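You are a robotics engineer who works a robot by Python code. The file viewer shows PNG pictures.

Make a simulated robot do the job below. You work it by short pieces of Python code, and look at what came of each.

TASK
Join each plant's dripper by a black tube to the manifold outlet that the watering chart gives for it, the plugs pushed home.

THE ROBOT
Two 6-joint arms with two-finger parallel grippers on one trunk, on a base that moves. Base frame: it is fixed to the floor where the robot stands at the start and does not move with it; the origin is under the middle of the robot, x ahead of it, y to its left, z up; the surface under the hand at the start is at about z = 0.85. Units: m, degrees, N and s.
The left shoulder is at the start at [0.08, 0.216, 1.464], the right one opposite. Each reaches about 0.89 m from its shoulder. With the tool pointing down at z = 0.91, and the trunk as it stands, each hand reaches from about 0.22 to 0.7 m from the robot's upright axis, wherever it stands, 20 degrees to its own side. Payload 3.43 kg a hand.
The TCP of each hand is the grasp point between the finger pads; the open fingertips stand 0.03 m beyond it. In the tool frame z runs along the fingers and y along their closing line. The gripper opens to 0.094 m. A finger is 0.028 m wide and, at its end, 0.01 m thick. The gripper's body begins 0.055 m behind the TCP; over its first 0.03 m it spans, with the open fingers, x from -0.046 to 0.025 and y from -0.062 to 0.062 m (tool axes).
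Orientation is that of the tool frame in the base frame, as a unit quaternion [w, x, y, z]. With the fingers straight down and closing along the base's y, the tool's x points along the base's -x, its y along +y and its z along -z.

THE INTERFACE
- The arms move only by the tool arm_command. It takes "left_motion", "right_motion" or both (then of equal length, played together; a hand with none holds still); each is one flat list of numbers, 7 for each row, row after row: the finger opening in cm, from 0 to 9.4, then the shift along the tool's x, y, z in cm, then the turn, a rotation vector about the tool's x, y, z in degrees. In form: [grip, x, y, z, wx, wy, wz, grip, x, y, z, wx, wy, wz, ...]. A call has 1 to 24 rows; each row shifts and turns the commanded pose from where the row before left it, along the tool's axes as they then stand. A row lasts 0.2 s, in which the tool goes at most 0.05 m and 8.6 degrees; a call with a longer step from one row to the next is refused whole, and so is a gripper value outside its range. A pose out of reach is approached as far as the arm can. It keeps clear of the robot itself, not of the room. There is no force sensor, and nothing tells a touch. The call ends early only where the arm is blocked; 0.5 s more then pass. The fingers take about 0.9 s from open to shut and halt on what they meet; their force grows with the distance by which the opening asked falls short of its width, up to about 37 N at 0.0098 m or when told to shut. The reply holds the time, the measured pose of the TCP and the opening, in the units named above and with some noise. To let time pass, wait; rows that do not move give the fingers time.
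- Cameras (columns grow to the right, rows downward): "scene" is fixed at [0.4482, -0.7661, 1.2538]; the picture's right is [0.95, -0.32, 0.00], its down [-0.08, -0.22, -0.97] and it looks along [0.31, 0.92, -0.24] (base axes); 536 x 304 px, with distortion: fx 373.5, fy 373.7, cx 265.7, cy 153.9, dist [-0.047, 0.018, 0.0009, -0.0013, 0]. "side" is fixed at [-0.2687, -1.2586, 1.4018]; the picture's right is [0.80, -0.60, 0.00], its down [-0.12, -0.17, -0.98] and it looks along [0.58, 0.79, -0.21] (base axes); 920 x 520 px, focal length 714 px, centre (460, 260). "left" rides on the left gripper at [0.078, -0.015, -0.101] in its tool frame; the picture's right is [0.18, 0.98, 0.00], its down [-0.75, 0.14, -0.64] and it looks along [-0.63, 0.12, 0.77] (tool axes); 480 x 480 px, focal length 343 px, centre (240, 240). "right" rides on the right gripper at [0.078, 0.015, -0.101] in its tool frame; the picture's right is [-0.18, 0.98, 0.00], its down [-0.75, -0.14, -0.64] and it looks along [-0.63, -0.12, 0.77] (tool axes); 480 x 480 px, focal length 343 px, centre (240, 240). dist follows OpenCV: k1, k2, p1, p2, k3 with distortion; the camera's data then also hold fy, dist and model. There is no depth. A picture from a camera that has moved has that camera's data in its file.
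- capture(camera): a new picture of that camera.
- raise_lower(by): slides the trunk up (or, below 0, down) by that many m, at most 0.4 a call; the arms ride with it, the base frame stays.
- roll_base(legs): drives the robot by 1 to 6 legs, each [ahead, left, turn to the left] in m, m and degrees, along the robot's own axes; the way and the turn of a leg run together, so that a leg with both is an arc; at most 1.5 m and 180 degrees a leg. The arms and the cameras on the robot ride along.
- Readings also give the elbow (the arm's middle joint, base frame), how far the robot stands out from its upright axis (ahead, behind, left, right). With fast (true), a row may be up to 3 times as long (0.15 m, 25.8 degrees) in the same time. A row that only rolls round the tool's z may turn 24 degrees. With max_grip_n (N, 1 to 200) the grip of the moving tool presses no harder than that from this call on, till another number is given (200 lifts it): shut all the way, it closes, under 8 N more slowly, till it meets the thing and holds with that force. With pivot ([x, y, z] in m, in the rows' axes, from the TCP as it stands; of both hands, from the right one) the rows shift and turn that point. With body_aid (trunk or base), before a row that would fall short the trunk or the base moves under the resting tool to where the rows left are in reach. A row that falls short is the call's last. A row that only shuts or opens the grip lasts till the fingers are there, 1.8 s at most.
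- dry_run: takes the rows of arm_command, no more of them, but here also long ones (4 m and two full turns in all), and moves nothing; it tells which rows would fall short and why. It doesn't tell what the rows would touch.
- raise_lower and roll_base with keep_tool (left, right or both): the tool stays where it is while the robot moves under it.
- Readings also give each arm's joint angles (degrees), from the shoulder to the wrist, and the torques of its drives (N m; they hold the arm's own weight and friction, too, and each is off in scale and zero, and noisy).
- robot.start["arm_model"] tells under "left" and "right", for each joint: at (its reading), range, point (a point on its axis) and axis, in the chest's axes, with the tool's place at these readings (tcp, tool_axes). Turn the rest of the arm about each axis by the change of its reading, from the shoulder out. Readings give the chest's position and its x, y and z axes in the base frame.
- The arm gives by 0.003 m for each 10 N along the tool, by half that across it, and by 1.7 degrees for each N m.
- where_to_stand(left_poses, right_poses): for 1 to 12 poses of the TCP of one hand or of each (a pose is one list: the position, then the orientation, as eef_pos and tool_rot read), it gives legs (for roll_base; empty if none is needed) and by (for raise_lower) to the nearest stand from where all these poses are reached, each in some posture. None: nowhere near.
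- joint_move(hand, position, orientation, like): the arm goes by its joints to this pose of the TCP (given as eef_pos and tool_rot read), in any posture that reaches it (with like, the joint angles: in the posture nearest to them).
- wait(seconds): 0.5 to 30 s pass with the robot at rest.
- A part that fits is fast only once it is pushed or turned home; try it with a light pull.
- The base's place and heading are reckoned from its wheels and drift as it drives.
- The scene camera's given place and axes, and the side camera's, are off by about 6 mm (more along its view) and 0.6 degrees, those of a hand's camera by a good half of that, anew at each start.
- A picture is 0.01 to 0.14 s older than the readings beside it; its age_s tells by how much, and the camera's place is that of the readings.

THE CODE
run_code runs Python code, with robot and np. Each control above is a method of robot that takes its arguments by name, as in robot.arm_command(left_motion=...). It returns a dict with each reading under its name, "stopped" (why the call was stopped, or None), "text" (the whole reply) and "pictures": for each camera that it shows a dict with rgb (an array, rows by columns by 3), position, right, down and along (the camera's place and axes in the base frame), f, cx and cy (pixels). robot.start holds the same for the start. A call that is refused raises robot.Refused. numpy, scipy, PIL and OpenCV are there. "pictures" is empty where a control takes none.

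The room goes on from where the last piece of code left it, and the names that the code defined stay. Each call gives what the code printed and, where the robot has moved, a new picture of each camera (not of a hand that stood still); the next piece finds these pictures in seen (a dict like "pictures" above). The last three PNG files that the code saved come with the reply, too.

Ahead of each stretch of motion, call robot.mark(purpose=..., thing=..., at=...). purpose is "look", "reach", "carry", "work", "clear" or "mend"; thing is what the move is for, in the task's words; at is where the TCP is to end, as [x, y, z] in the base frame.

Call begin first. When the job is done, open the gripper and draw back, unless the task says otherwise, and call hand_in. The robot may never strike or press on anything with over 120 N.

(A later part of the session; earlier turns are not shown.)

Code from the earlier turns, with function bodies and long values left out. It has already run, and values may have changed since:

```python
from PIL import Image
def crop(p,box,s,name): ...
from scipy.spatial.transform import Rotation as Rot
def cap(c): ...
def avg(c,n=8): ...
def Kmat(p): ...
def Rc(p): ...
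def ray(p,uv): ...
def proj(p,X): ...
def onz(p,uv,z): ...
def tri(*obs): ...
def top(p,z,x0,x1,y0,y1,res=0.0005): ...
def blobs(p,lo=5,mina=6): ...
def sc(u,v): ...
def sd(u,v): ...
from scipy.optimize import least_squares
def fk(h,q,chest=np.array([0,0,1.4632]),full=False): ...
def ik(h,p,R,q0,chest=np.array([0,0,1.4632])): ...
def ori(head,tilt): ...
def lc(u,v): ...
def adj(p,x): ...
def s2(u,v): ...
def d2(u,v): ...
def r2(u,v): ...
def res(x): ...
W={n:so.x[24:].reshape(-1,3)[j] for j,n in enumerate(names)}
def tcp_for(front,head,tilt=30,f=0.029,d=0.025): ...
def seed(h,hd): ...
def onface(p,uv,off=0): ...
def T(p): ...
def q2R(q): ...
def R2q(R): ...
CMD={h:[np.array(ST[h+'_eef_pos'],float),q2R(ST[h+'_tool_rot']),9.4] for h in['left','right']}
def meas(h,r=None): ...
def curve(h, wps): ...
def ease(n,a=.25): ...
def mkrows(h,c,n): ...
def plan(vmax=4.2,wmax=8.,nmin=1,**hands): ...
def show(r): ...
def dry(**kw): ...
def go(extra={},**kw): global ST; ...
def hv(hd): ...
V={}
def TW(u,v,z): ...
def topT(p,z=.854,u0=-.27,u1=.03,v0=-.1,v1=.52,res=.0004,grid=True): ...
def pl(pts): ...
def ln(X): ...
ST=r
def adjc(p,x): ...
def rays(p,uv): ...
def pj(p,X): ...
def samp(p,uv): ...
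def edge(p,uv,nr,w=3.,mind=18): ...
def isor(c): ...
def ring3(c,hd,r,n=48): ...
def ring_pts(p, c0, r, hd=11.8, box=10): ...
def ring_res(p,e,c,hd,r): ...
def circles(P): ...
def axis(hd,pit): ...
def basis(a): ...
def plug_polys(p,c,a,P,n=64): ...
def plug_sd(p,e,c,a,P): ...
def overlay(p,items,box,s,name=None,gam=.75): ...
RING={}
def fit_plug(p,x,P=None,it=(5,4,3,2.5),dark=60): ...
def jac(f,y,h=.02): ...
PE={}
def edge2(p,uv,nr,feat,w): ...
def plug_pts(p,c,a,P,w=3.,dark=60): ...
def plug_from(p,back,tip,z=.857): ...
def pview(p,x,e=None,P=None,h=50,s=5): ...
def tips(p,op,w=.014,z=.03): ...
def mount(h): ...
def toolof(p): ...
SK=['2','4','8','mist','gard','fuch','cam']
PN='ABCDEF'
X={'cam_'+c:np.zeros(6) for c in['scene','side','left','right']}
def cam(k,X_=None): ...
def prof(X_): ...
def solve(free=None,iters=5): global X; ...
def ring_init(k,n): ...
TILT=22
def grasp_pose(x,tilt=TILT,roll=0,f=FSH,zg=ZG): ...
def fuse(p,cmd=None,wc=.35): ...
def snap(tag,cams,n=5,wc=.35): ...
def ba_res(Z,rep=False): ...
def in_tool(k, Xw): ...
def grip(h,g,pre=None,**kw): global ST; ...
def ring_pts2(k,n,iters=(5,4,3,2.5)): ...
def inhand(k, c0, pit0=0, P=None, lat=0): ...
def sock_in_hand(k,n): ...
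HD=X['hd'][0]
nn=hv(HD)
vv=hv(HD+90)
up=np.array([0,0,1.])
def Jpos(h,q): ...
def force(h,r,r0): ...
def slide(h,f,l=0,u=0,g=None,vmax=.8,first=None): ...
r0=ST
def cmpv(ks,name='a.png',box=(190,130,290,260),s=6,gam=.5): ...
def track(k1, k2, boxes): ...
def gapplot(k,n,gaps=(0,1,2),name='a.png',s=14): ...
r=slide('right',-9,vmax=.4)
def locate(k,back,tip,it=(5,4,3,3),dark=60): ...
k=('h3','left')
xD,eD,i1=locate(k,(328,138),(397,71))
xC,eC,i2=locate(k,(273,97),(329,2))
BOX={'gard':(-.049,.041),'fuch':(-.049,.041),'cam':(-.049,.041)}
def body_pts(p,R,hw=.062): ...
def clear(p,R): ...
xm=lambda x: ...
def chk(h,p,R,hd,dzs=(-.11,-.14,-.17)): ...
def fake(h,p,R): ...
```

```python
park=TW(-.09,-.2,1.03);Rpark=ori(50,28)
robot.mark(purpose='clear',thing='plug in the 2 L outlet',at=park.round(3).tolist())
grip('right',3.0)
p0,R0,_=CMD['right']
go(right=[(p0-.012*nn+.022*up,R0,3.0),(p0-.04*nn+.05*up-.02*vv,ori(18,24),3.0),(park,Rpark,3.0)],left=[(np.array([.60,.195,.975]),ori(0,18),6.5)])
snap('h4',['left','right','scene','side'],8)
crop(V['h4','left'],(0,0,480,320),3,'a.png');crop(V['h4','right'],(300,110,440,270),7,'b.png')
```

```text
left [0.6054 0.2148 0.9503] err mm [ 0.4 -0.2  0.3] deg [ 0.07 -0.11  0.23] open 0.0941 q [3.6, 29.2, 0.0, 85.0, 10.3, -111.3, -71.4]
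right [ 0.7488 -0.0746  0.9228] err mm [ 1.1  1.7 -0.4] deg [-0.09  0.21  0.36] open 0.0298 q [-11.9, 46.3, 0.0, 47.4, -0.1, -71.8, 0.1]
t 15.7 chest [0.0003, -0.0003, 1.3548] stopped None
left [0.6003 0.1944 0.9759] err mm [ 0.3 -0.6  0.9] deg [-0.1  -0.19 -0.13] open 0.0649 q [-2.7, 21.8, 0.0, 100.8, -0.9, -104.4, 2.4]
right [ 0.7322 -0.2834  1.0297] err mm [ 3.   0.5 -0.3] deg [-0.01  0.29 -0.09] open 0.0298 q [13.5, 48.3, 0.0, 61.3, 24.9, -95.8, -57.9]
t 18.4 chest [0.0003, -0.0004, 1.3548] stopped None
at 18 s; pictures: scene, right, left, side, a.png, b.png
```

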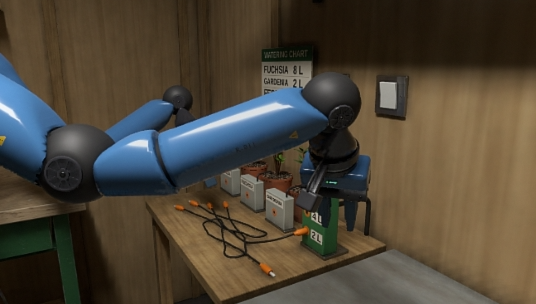

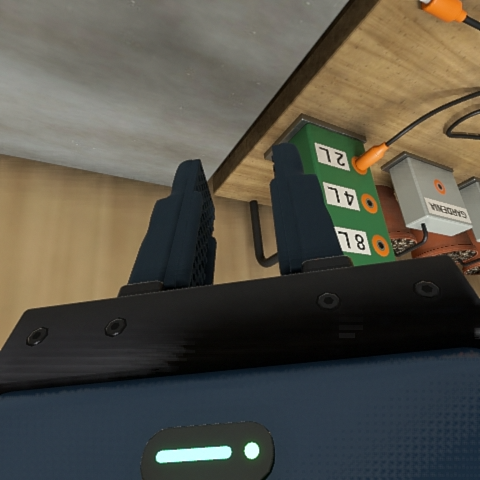

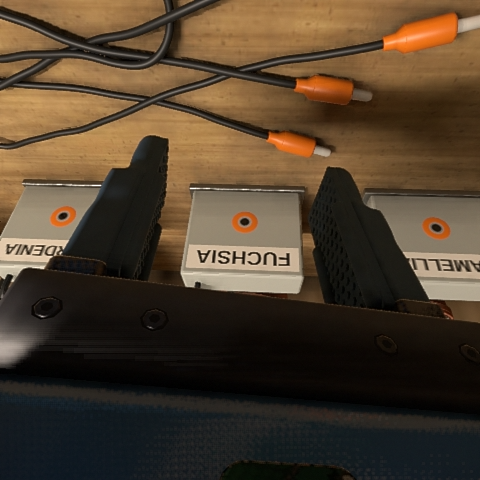

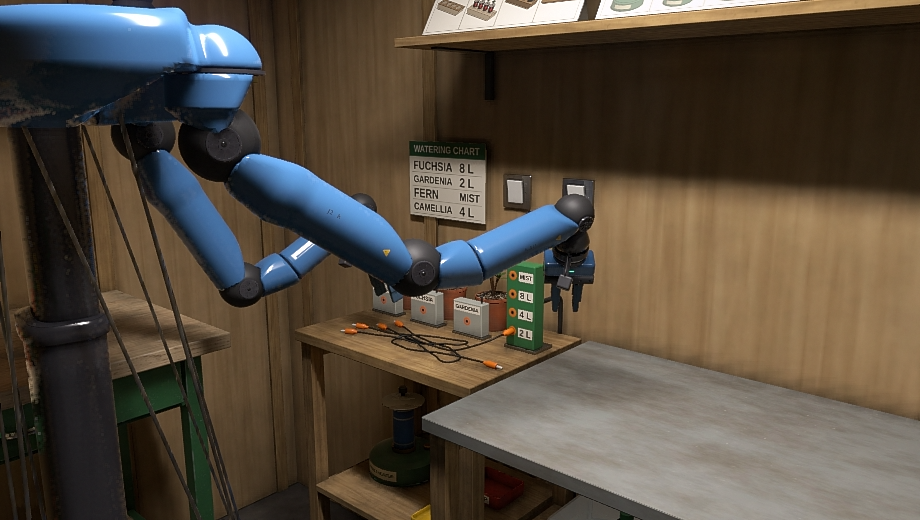

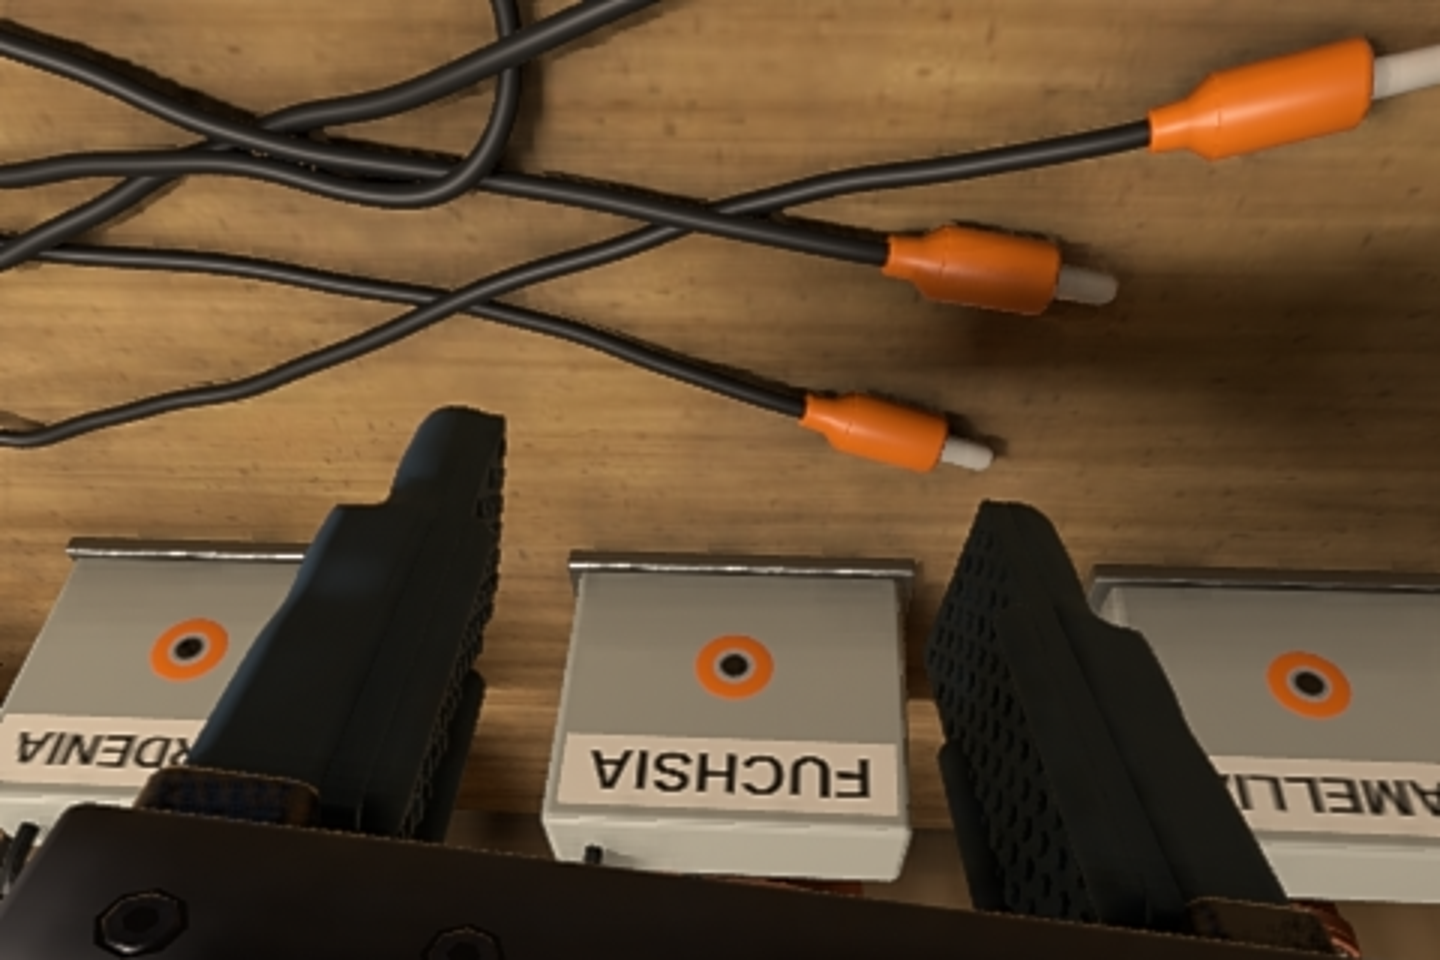

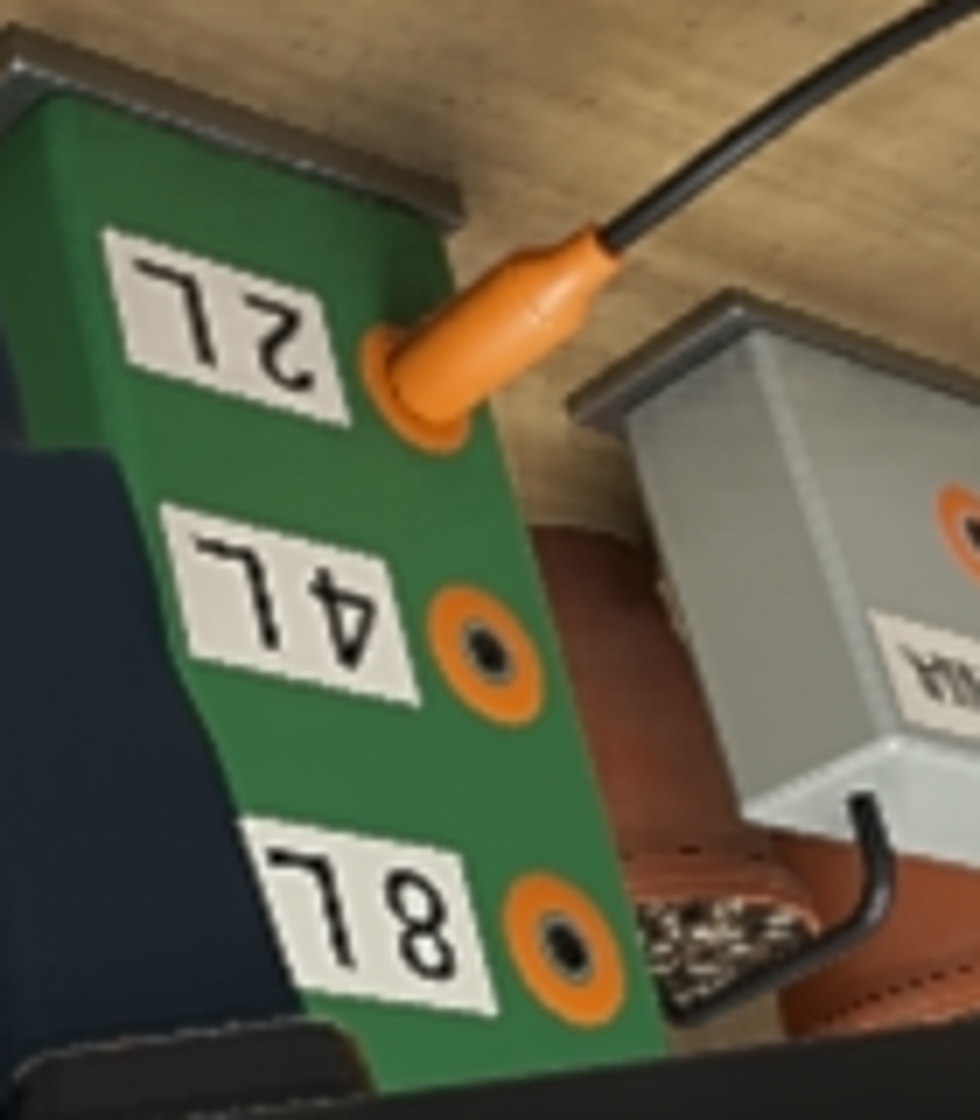

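```python
fuse(V['h4','right'],None)
kl,kr=('h4','left'),('h4','right')
for k,ns in[(kl,['gard','fuch','cam']),(kr,['4','8','gard'])]:
    for n in ns: RING[k,n]=ring_pts2(k,n,iters=(5,4,3,2.5) if k==kl else (3,3,2.5,2));print(k,n,len(RING[k,n]))
PN=list(PN)
def addplug(k,n,back=None,tip=None,x=None):
    if x is None: x,e,im=locate(k,back,tip)
    else: x,e=fit_plug(cam(k),x,prof(X),it=(5,4,3,3));im=pview(cam(k),x,e,prof(X),h=55,s=5)
    PE[k,n]=e
    if n not in PN: PN.append(n);X['p_'+n]=xm(x)
    print(n,x.round(4),T(x[:3]),len(e));return im
addplug(('h3','left'),'D2',x=xD);addplug(('h3','left'),'C2',x=xC)
ims=[addplug(kl,'D2',x=xD),addplug(kl,'C2',x=xC),addplug(kl,'B2',(1152/3,132/3),(1452/3,60/3))]
Image.fromarray(np.hstack(ims)).save('a.png')
solve(iters=3)
def seated(k,n,name='b.png'):
    p=cam(k);c=X['s_'+n]*.001;P=prof(X);y=np.zeros(5)
    def pose(y): return c+(-y[0]*nn+y[1]*vv+y[2]*up)*.001,axis(HD+y[3],y[4])
    Pq=dict(P,Lp=.5)
    for w in(3,2.5,2):
        e=plug_pts(p,*pose(y),Pq,w);s_=(e-pj(p,c)[0])@(lambda d:d/np.linalg.norm(d)**2)(pj(p,c-.034*nn)[0]-pj(p,c)[0]);e=e[s_>.22]
        f=lambda y:np.r_[plug_sd(p,e,*pose(y),Pq).min(0)/.4/np.sqrt(len(e)/8),y[1:3]/.3,y[3:]/2,y[0]/5]
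        y=least_squares(f,y,jac=lambda y:jac(f,y),loss='soft_l1').x
    u=pj(p,c-.012*nn)[0].astype(int)
    overlay(p,[(h,(0,255,0),1) for h in plug_polys(p,*pose(y),Pq)[:4]]+[(e,(0,0,255),0),(pj(p,ring3(c,HD,X['rr'][int(n not in SK[:4])]*.001)),(0,255,255),1)],tuple(np.r_[u-40,u+40]),10,name)
    print(n,'gap,lat,up,yaw,pitch',y.round(2),len(e));return y
HD=X['hd'][0];nn=hv(HD);vv=hv(HD+90)
seated(kr,'2')
p=cam(kr);t,R=toolof(V[kr])
for uv in[(1345/3,767/3),(75/3,930/3)]:
    d=R.T@rays(p,np.array(uv))[0];o=R.T@(p['position']-t)
    print([ (o+d*(xx-o[0])/d[0]).round(4) for xx in(.018,.022,.025)])
```

```text
('h4', 'left') gard 96
('h4', 'left') fuch 96
('h4', 'left') cam 96
('h4', 'right') 4 82
('h4', 'right') 8 96
('h4', 'right') gard 88
D2 [ 0.6629  0.2508  0.8574 84.0669  0.    ] [-0.0492  0.3372  0.8574] 195
C2 [ 0.6157  0.2571  0.8574 91.9754  0.    ] [-0.0942  0.3527  0.8574] 214
D2 [ 0.6625  0.2506  0.8574 83.8333  0.    ] [-0.0496  0.3371  0.8574] 143
C2 [ 0.6153  0.2571  0.8574 92.4473  0.    ] [-0.0946  0.3528  0.8574] 148
B2 [  0.5691   0.2917   0.8574 116.1341   0.    ] [-0.1331  0.3958  0.8574] 194
  big ('ring', ('h1', 'left'), 'fuch') 4.4
  big ('ring', ('i2a', 'right'), '2') 2.9
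  big ('ring', ('h4', 'right'), 'gard') 3.3
  big ('plug', ('h2', 'right'), 'F') 3.3
  big ('plug', ('h2', 'right'), 'E') 3.5
  big ('plug', ('h1', 'right'), 'E') 2.6
  big ('plug', ('gF', 'right'), 'F') 3.7
  big ('plug', ('h4', 'left'), 'D2') 2.6
  big ('plug', ('h4', 'left'), 'C2') 2.6
cost 187.39794119936926 last step 0.05264319876133655
cam_scene [-0.26  0.05 -0.07  1.3   1.33 -6.77] [0.16 0.15 0.23 2.41 2.57 3.32]
cam_side [ 0.07 -0.43 -0.23  1.28  1.16 -3.47] [0.12 0.11 0.15 3.39 3.54 3.93]
cam_left [ 0.12 -0.05 -0.08 -1.52  1.68  1.88] [0.13 0.11 0.09 0.38 0.48 0.61]
cam_right [-0.06  0.28 -0.06 -0.13  3.73 -3.27] [0.11 0.11 0.08 0.34 0.43 0.65]
s_2 [778.1  -70.01 894.81] [0.41 0.42 0.54]
s_4 [778.12 -70.05 938.66] [0.4  0.43 0.51]
s_8 [778.12 -70.01 982.49] [0.4  0.44 0.51]
s_mist [ 778.09  -70.04 1026.33] [0.43 0.46 0.54]
s_gard [750.56  65.96 889.75] [0.48 0.56 0.63]
s_fuch [720.66 213.19 889.84] [0.51 0.41 0.65]
s_cam [691.02 360.19 889.77] [0.64 0.61 0.67]
p_A [514.42 290.23 857.36 119.1   -0.32] [0.53 0.58 0.73 0.39 0.9 ]
p_B [560.94 304.65 857.24 122.15   0.57] [0.54 0.57 0.73 0.53 0.91]
p_D [664.68 269.86 857.3   85.86   0.18] [0.52 0.48 0.71 0.62 0.92]
p_F [ 692.41 -115.23  857.49  -68.45    0.58] [0.38 0.55 0.63 0.27 0.55]
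p_E [ 653.98 -134.59  857.33  -73.84   -0.99] [0.39 0.54 0.63 0.37 0.53]
p_C [621.89 277.69 857.29  87.34  -0.17] [0.49 0.52 0.72 0.59 0.97]
hd [11.49] [0.14]
rr [10.67 10.29] [0.03 0.04]
zp [857.29] [0.62]
ft [13.88 30.09  0.83] [0.13 0.47 0.18]
sc [0.99] [0.]
p_D2 [663.45 250.78 857.15  83.96  -0.03] [0.58 0.44 0.7  0.66 0.83]
p_C2 [616.01 257.22 857.3   91.84  -0.61] [0.48 0.43 0.68 0.44 0.77]
p_B2 [569.61 292.03 857.21 116.1   -0.04] [0.51 0.56 0.73 0.72 0.99]
2 gap,lat,up,yaw,pitch [-1.02  0.06  0.09  0.09 -0.23] 56
[array([ 0.018 ,  0.0509, -0.0487]), array([ 0.022 ,  0.0485, -0.0525]), array([ 0.025 ,  0.0467, -0.0554])]
[array([ 0.018 , -0.0538, -0.0486]), array([ 0.022 , -0.0492, -0.0525]), array([ 0.025 , -0.0458, -0.0553])]
at 18 s; pictures: a.png, b.png
```

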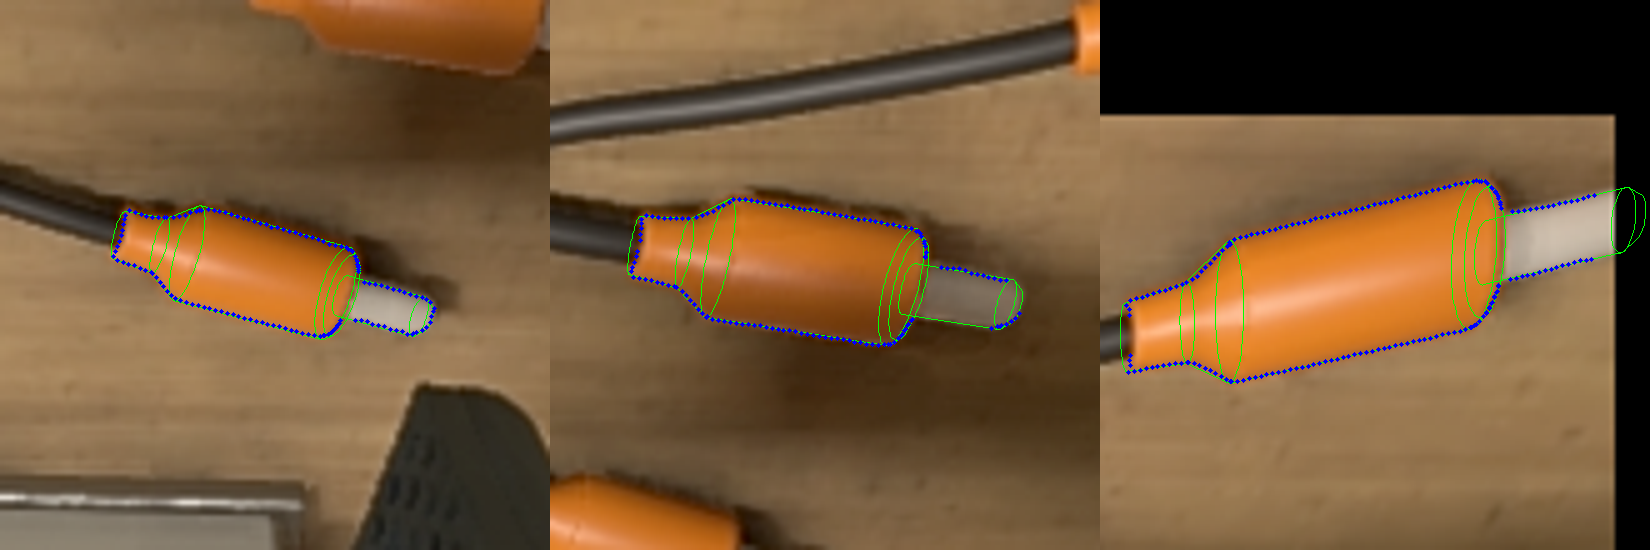

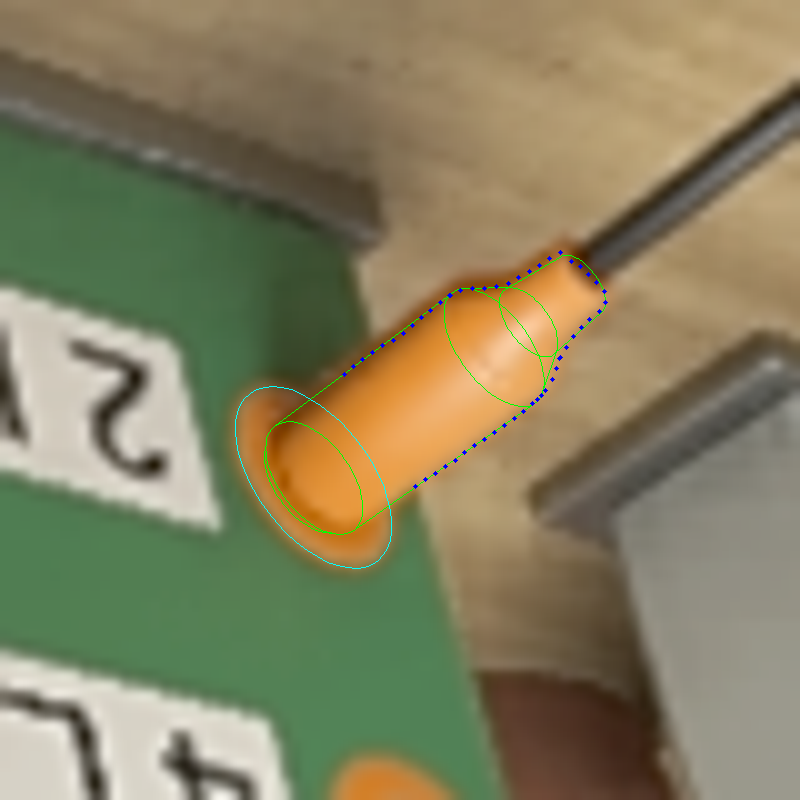

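```python
g,Rg=grasp_pose(X['p_D2']);print(g)
robot.mark(purpose='reach',thing='plug of the Camellia tube',at=g.round(3).tolist())
r=go(left=[(g+[-.006,-.008,.042],ori(78,TILT),3.2),(g+[0,0,.018],Rg,3.2),(g,Rg,3.2)])
def at_grasp(tag,n,h='left'):
    snap(tag,[h],8);k=(tag,h);x=X['p_'+n]*[.001,.001,.001,1,1];x,e=fit_plug(cam(k),x,prof(X),it=(6,5,4,3,3));PE[k,n]=e
    solve(lambda q:q==('v',k) or q=='p_'+n,3);x=X['p_'+n]*[.001,.001,.001,1,1]
    Image.fromarray(pview(cam(k),x,e,prof(X),h=60,s=6)).save('a.png')
    c=ori(0,TILT)@in_tool(k,x[:3])*1000;t=ori(0,TILT)@in_tool(k,x[:3]+axis(*x[3:])*.01)*1000-c
    print('shoulder in hand',c.round(2),'yaw,pitch',np.degrees(t[1:]/t[0]).round(2));return c
cD=at_grasp('gD','D2')
```

```text
[0.66055842 0.22343768 0.8853    ]
left [0.6597 0.2211 0.8875] err mm [-0.9 -2.3  2.2] deg [-0.04 -0.08  0.08] open 0.0321 q [-7.0, 38.8, 0.0, 54.7, -22.0, -93.5, 89.6]
right [ 0.7307 -0.2822  1.0285] err mm [ 1.5  1.7 -1.5] deg [-0.01  0.29 -0.09] open 0.0298 q [13.5, 48.2, 0.0, 61.3, 24.9, -95.8, -57.9]
t 22.4 chest [0.0004, -0.0004, 1.3548] stopped None
  big ('ring', ('h1', 'left'), 'fuch') 4.4
  big ('ring', ('i2a', 'right'), '2') 2.9
  big ('ring', ('h4', 'right'), 'gard') 3.3
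  big ('plug', ('h2', 'right'), 'F') 3.3
  big ('plug', ('h2', 'right'), 'E') 3.5
  big ('plug', ('h1', 'right'), 'E') 2.6
  big ('plug', ('gF', 'right'), 'F') 3.7
  big ('plug', ('h4', 'left'), 'D2') 2.6
  big ('plug', ('h4', 'left'), 'C2') 2.6
  big ('plug', ('gD', 'left'), 'D2') 3.2
cost 200.6224074648236 last step 0.05434313517003165
p_D2 [663.42 250.73 857.22  84.16   0.34] [0.18 0.13 0.25 0.28 0.42]
shoulder in hand [ 27.99  -0.6  -29.19] yaw,pitch [0.16 0.37]
at 22 s; pictures: scene, left, side, a.png
```

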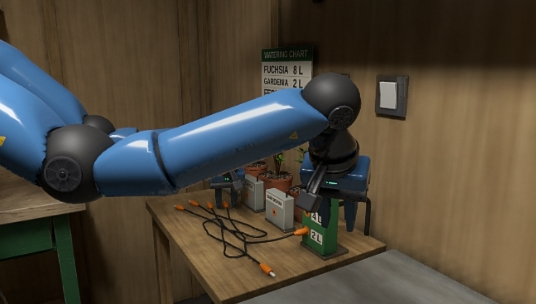

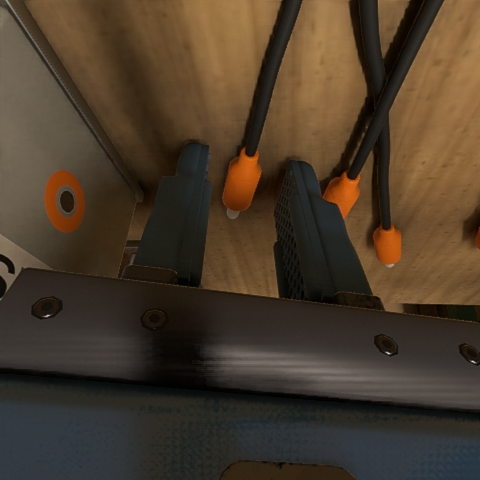

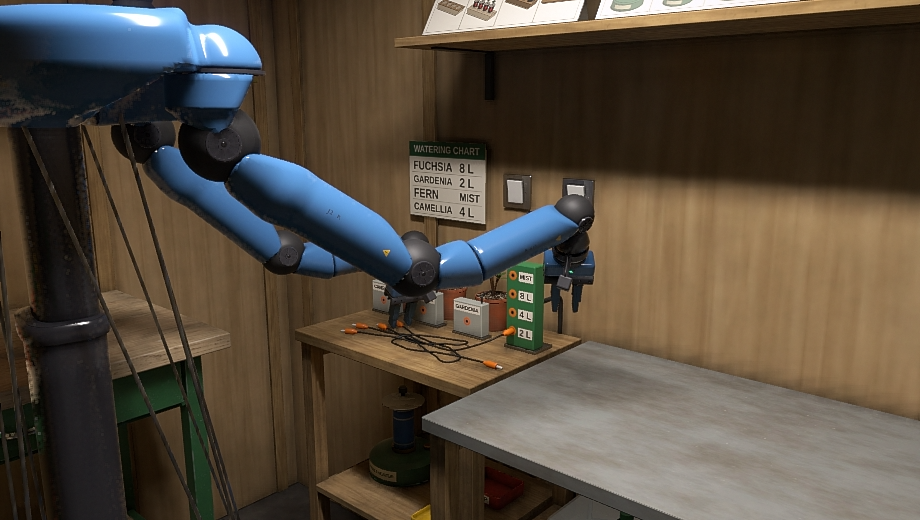

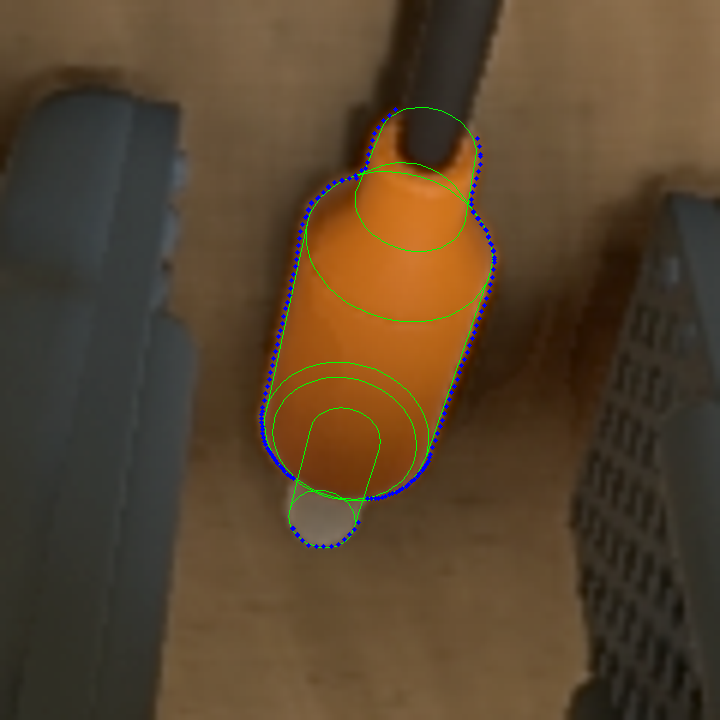

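```python
k=('gD','left');RING[k,'fuch']=ring_pts2(k,'fuch');print(len(RING[k,'fuch']))
def close_on(h,c,hd,want=(27.5,0,-27.5)):
    d=(c-np.array(want))*.001;pre=d[0]*hv(hd)+d[1]*hv(hd+90)+d[2]*up;print('pre',pre*1000)
    grip(h,0,pre=pre)
close_on('left',cD,84)
snap('cD',['left'],8);yD,im=inhand(('cD','left'),np.array([27.5,0,-27.5]),.3);print(yD.round(2));Image.fromarray(im).save('a.png')
def rollR(a): return Rot.from_rotvec(nn*np.radians(a)).as_matrix()
if .010<ST['left_opening']<.015:
    p0=CMD['left'][0];mid=TW(-.072,.13,.935)
    robot.mark(purpose='carry',thing='Camellia tube plug to the 4 L outlet',at=(X['s_4']*.001-.057*nn+.027*up).round(3).tolist())
    go(left=[(p0+.022*up-.008*nn,ori(78,TILT),0),(mid,rollR(-8)@ori(25,TILT),0)],vmax=3)
    snap('m1',['left','right','scene','side'],6)
    crop(V['m1','scene'],(170,180,320,290),8,'b.png');crop(V['m1','side'],(325,300,535,385),7,'c.png')
```

```text
51
pre [ 0.65291099  0.42812862 -1.69419699]
left [0.6601 0.2241 0.8838] err mm [-1.1  0.2  0.2] deg [-0.04 -0.08  0.08] open 0.0121 q [-6.9, 39.0, 0.0, 53.9, -22.0, -93.0, 89.7]
right [ 0.7305 -0.2822  1.0286] err mm [ 1.3  1.7 -1.4] deg [-0.01  0.29 -0.09] open 0.0298 q [13.5, 48.2, 0.0, 61.3, 25.0, -95.8, -57.9]
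t 23.3 chest [0.0002, -0.0004, 1.3548] stopped None
[ 27.43   0.47 -26.85   1.59   0.46]
left [0.6812 0.0416 0.9359] err mm [-0.2 -1.4  0.9] deg [ 0.03 -0.14  0.21] open 0.0121 q [-19.0, 35.3, 0.0, 69.7, -8.8, -85.1, 45.0]
right [ 0.7304 -0.282   1.0287] err mm [ 1.2  1.9 -1.3] deg [-0.01  0.29 -0.09] open 0.0298 q [13.5, 48.2, 0.0, 61.3, 25.0, -95.8, -57.9]
t 26.5 chest [0.0001, -0.0001, 1.3548] stopped None
at 27 s; pictures: scene, left, side, a.png, b.png, c.png
```

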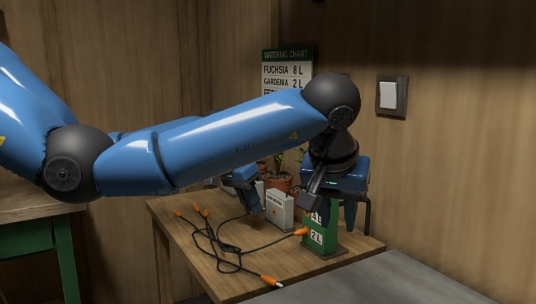

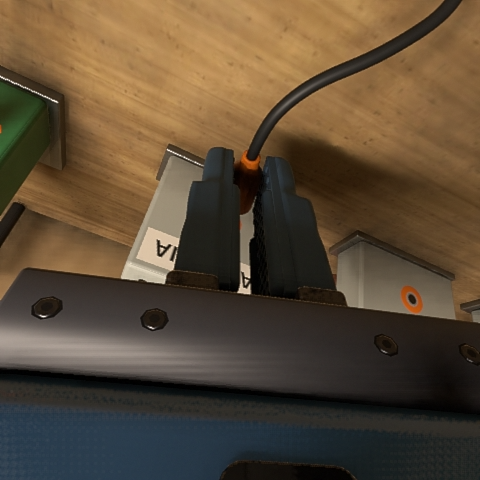

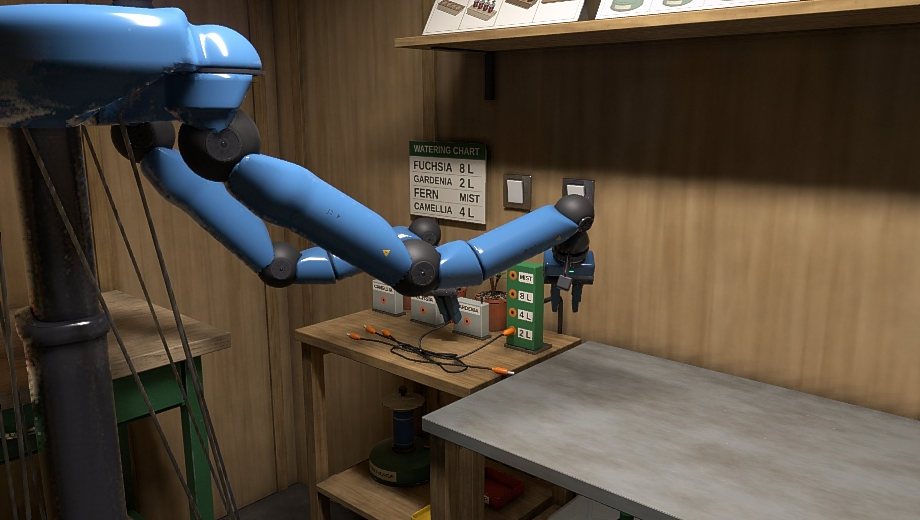

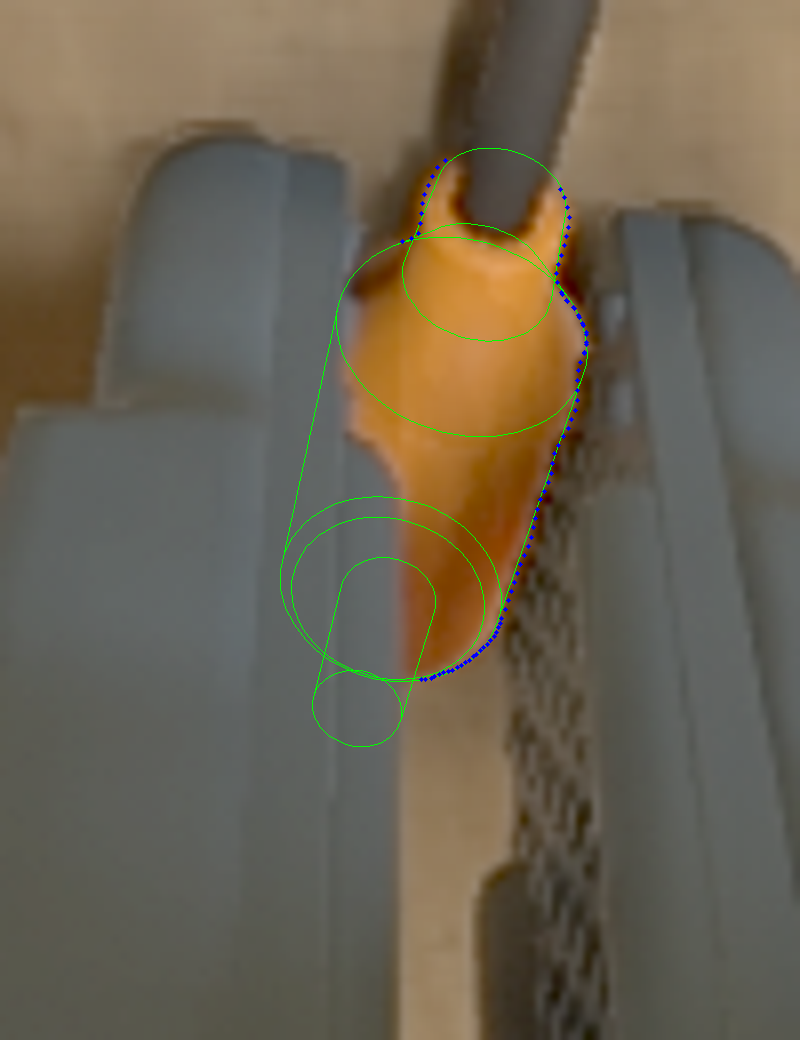

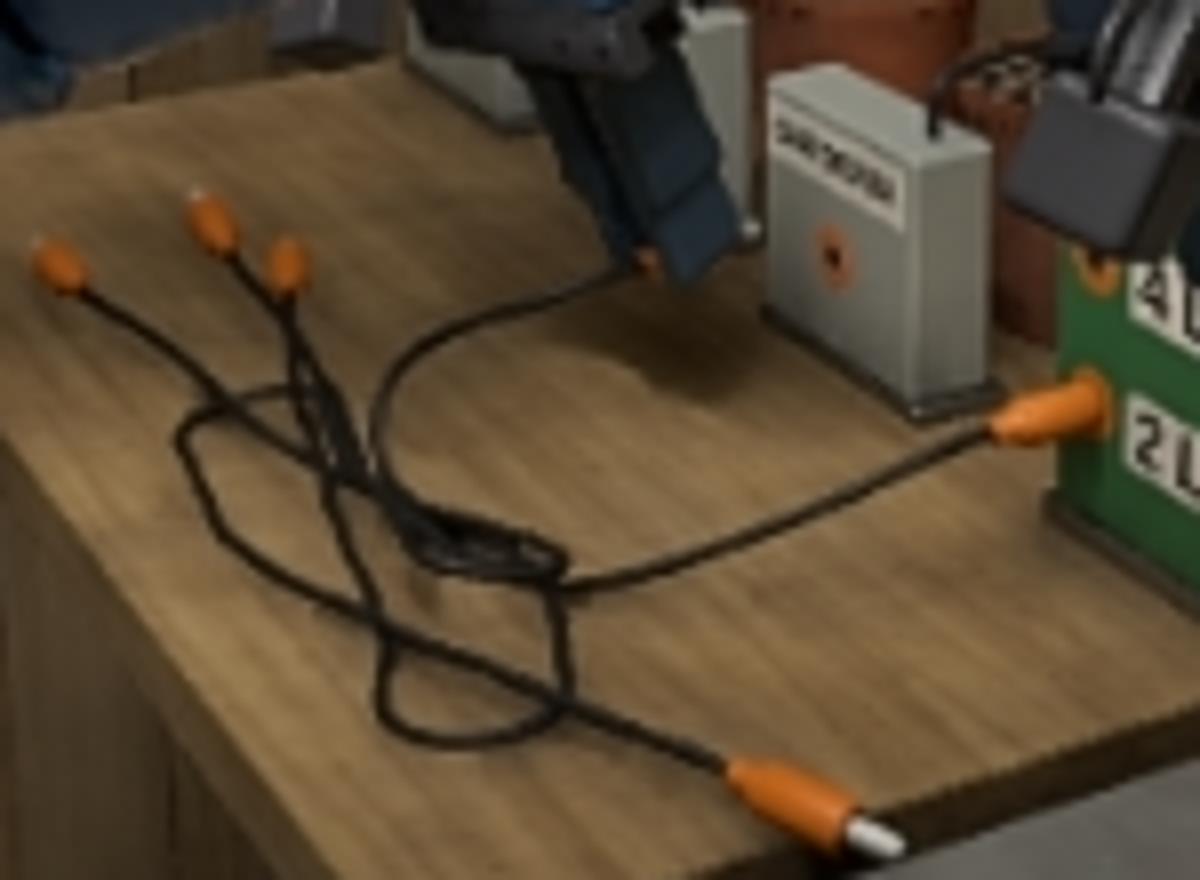

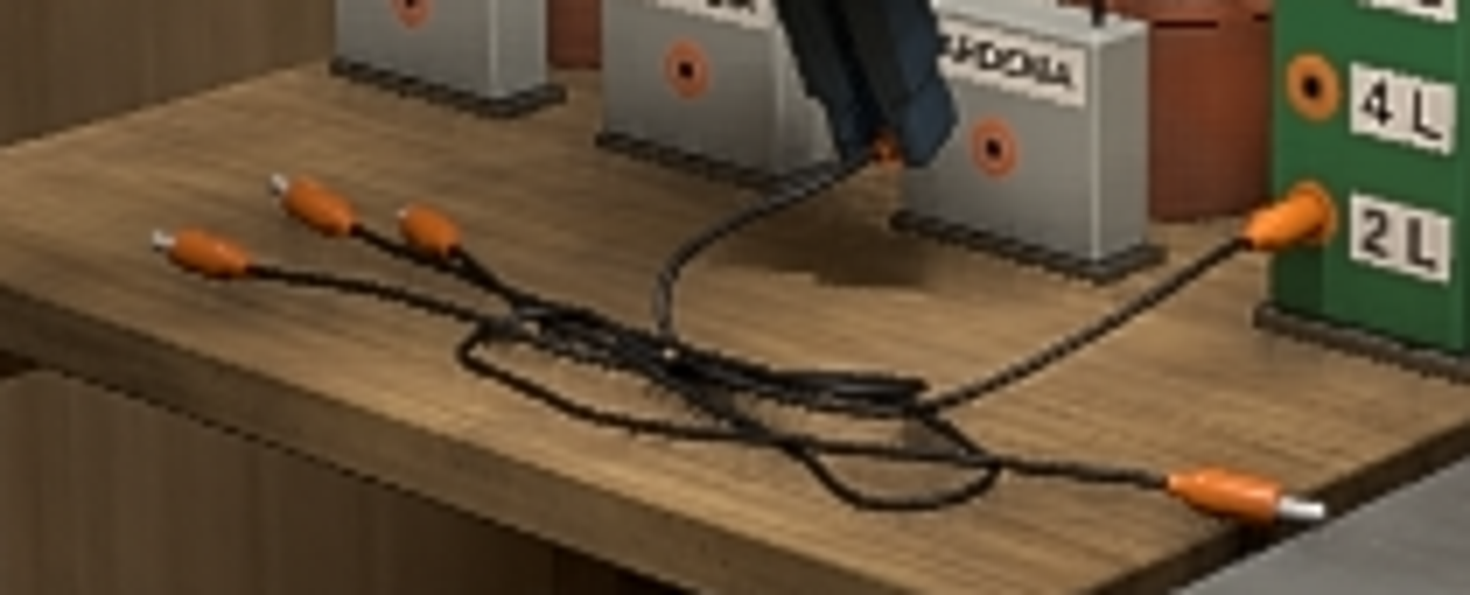

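```python
def tops(tag,name='a.png',z=.855):
    Image.fromarray(np.vstack([topT(cam((tag,c)),z,-.29,.02,-.14,.52,.0005) for c in('scene','side')])).save(name)
tops('m1')
crop(V['m1','right'],(240,0,480,240),4,'b.png')
# height of the grey table's edge, from two right-camera views
def edge_line(k,a,b): 
    p=cam(k);n=np.cross(*rays(p,np.array([a,b],float)));return n/np.linalg.norm(n),p['position']
for nm,obs in[('grey',[(('h1','right'),(100/3,261/3),(1040/3,231/3)),(('h2','right'),(100/3,578/3),(1120/3,525/3)),(('h0','right'),(50,0),(225,277))]),('wood',[(('h1','right'),(200/3,199/3),(1020/3,178/3)),(('h2','right'),(150/3,537/3),(1100/3,490/3)),(('h0','right'),(200,195),(245,277))])]:
    A=[];b=[]
    for k,a,c in obs:
        n,o=edge_line(k,a,c);A.append([n@vv,n[2]]);b.append(n@(o-TW(-.15,0,0)))
    print(nm,np.linalg.lstsq(np.array(A),np.array(b),rcond=None)[:2])
```

```text
grey (array([-0.10117666,  0.84852203]), array([0.00000047]))
wood (array([-0.08008787,  0.84975229]), array([0.]))
at 27 s; pictures: a.png, b.png
```

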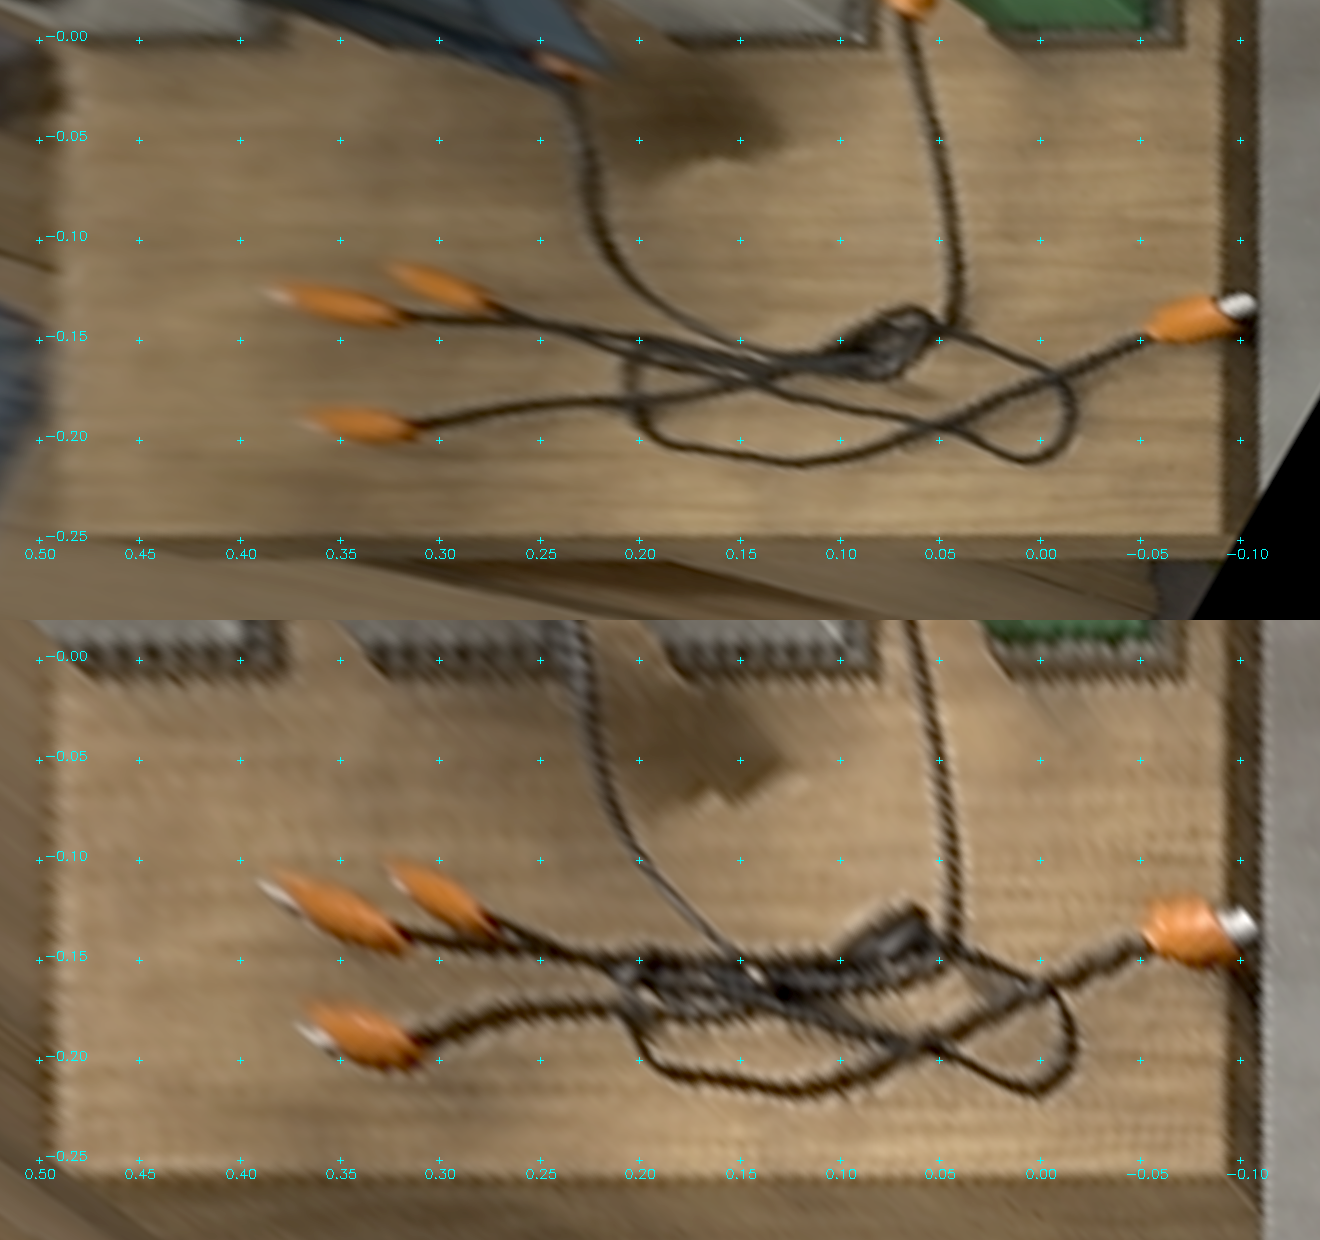

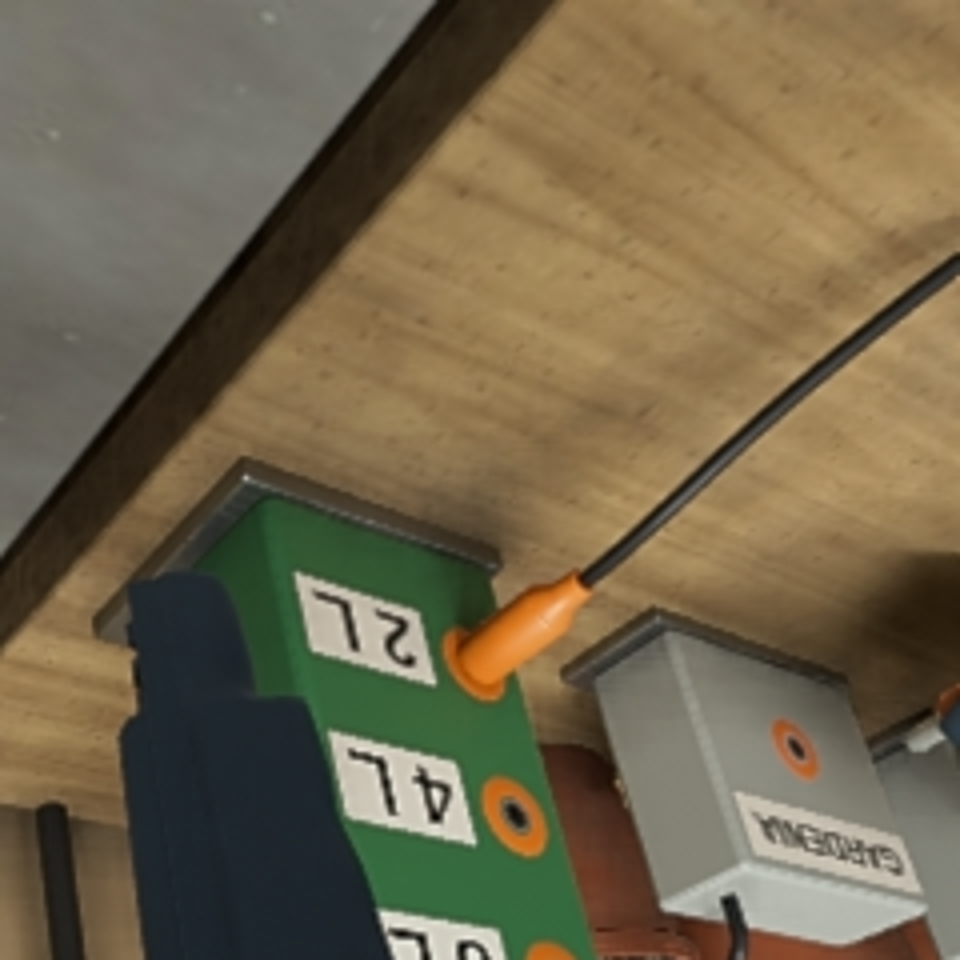

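```python
def pre_pose(n,roll,c=(27.5,0,-27.3),gap=.016):
    R=rollR(roll)@ori(HD,TILT);Mx=R@ori(0,TILT).T
    return X['s_'+n]*.001-(gap+.0136)*nn-Mx@np.array(c)*.001,R
tgt,Rt=pre_pose('4',-15);print(tgt)
robot.mark(purpose='carry',thing='Camellia tube plug to the 4 L outlet',at=tgt.round(3).tolist())
r0=go(left=[(TW(-.062,.06,.958),rollR(-12)@ori(16,TILT),0),(tgt,Rt,0)],vmax=2)
snap('i4a',['left','right','scene','side'],8)
tops('i4a');crop(V['i4a','right'],(330,130,480,270),7,'b.png');cmpv([('cD','left'),('i4a','left')],'c.png')
```

```text
[ 0.72075917 -0.07450415  0.96502635]
left [ 0.7207 -0.0766  0.9645] err mm [-0.1 -2.1 -0.5] deg [0.2  0.19 0.35] open 0.0121 q [-25.1, 47.7, 0.0, 51.0, -2.0, -72.4, 39.8]
right [ 0.7305 -0.2822  1.0286] err mm [ 1.3  1.7 -1.4] deg [-0.01  0.29 -0.09] open 0.0298 q [13.5, 48.2, 0.0, 61.3, 24.9, -95.8, -57.9]
t 29.0 chest [0.0002, -0.0004, 1.3548] stopped None
at 31 s; pictures: scene, left, side, a.png, b.png, c.png
```

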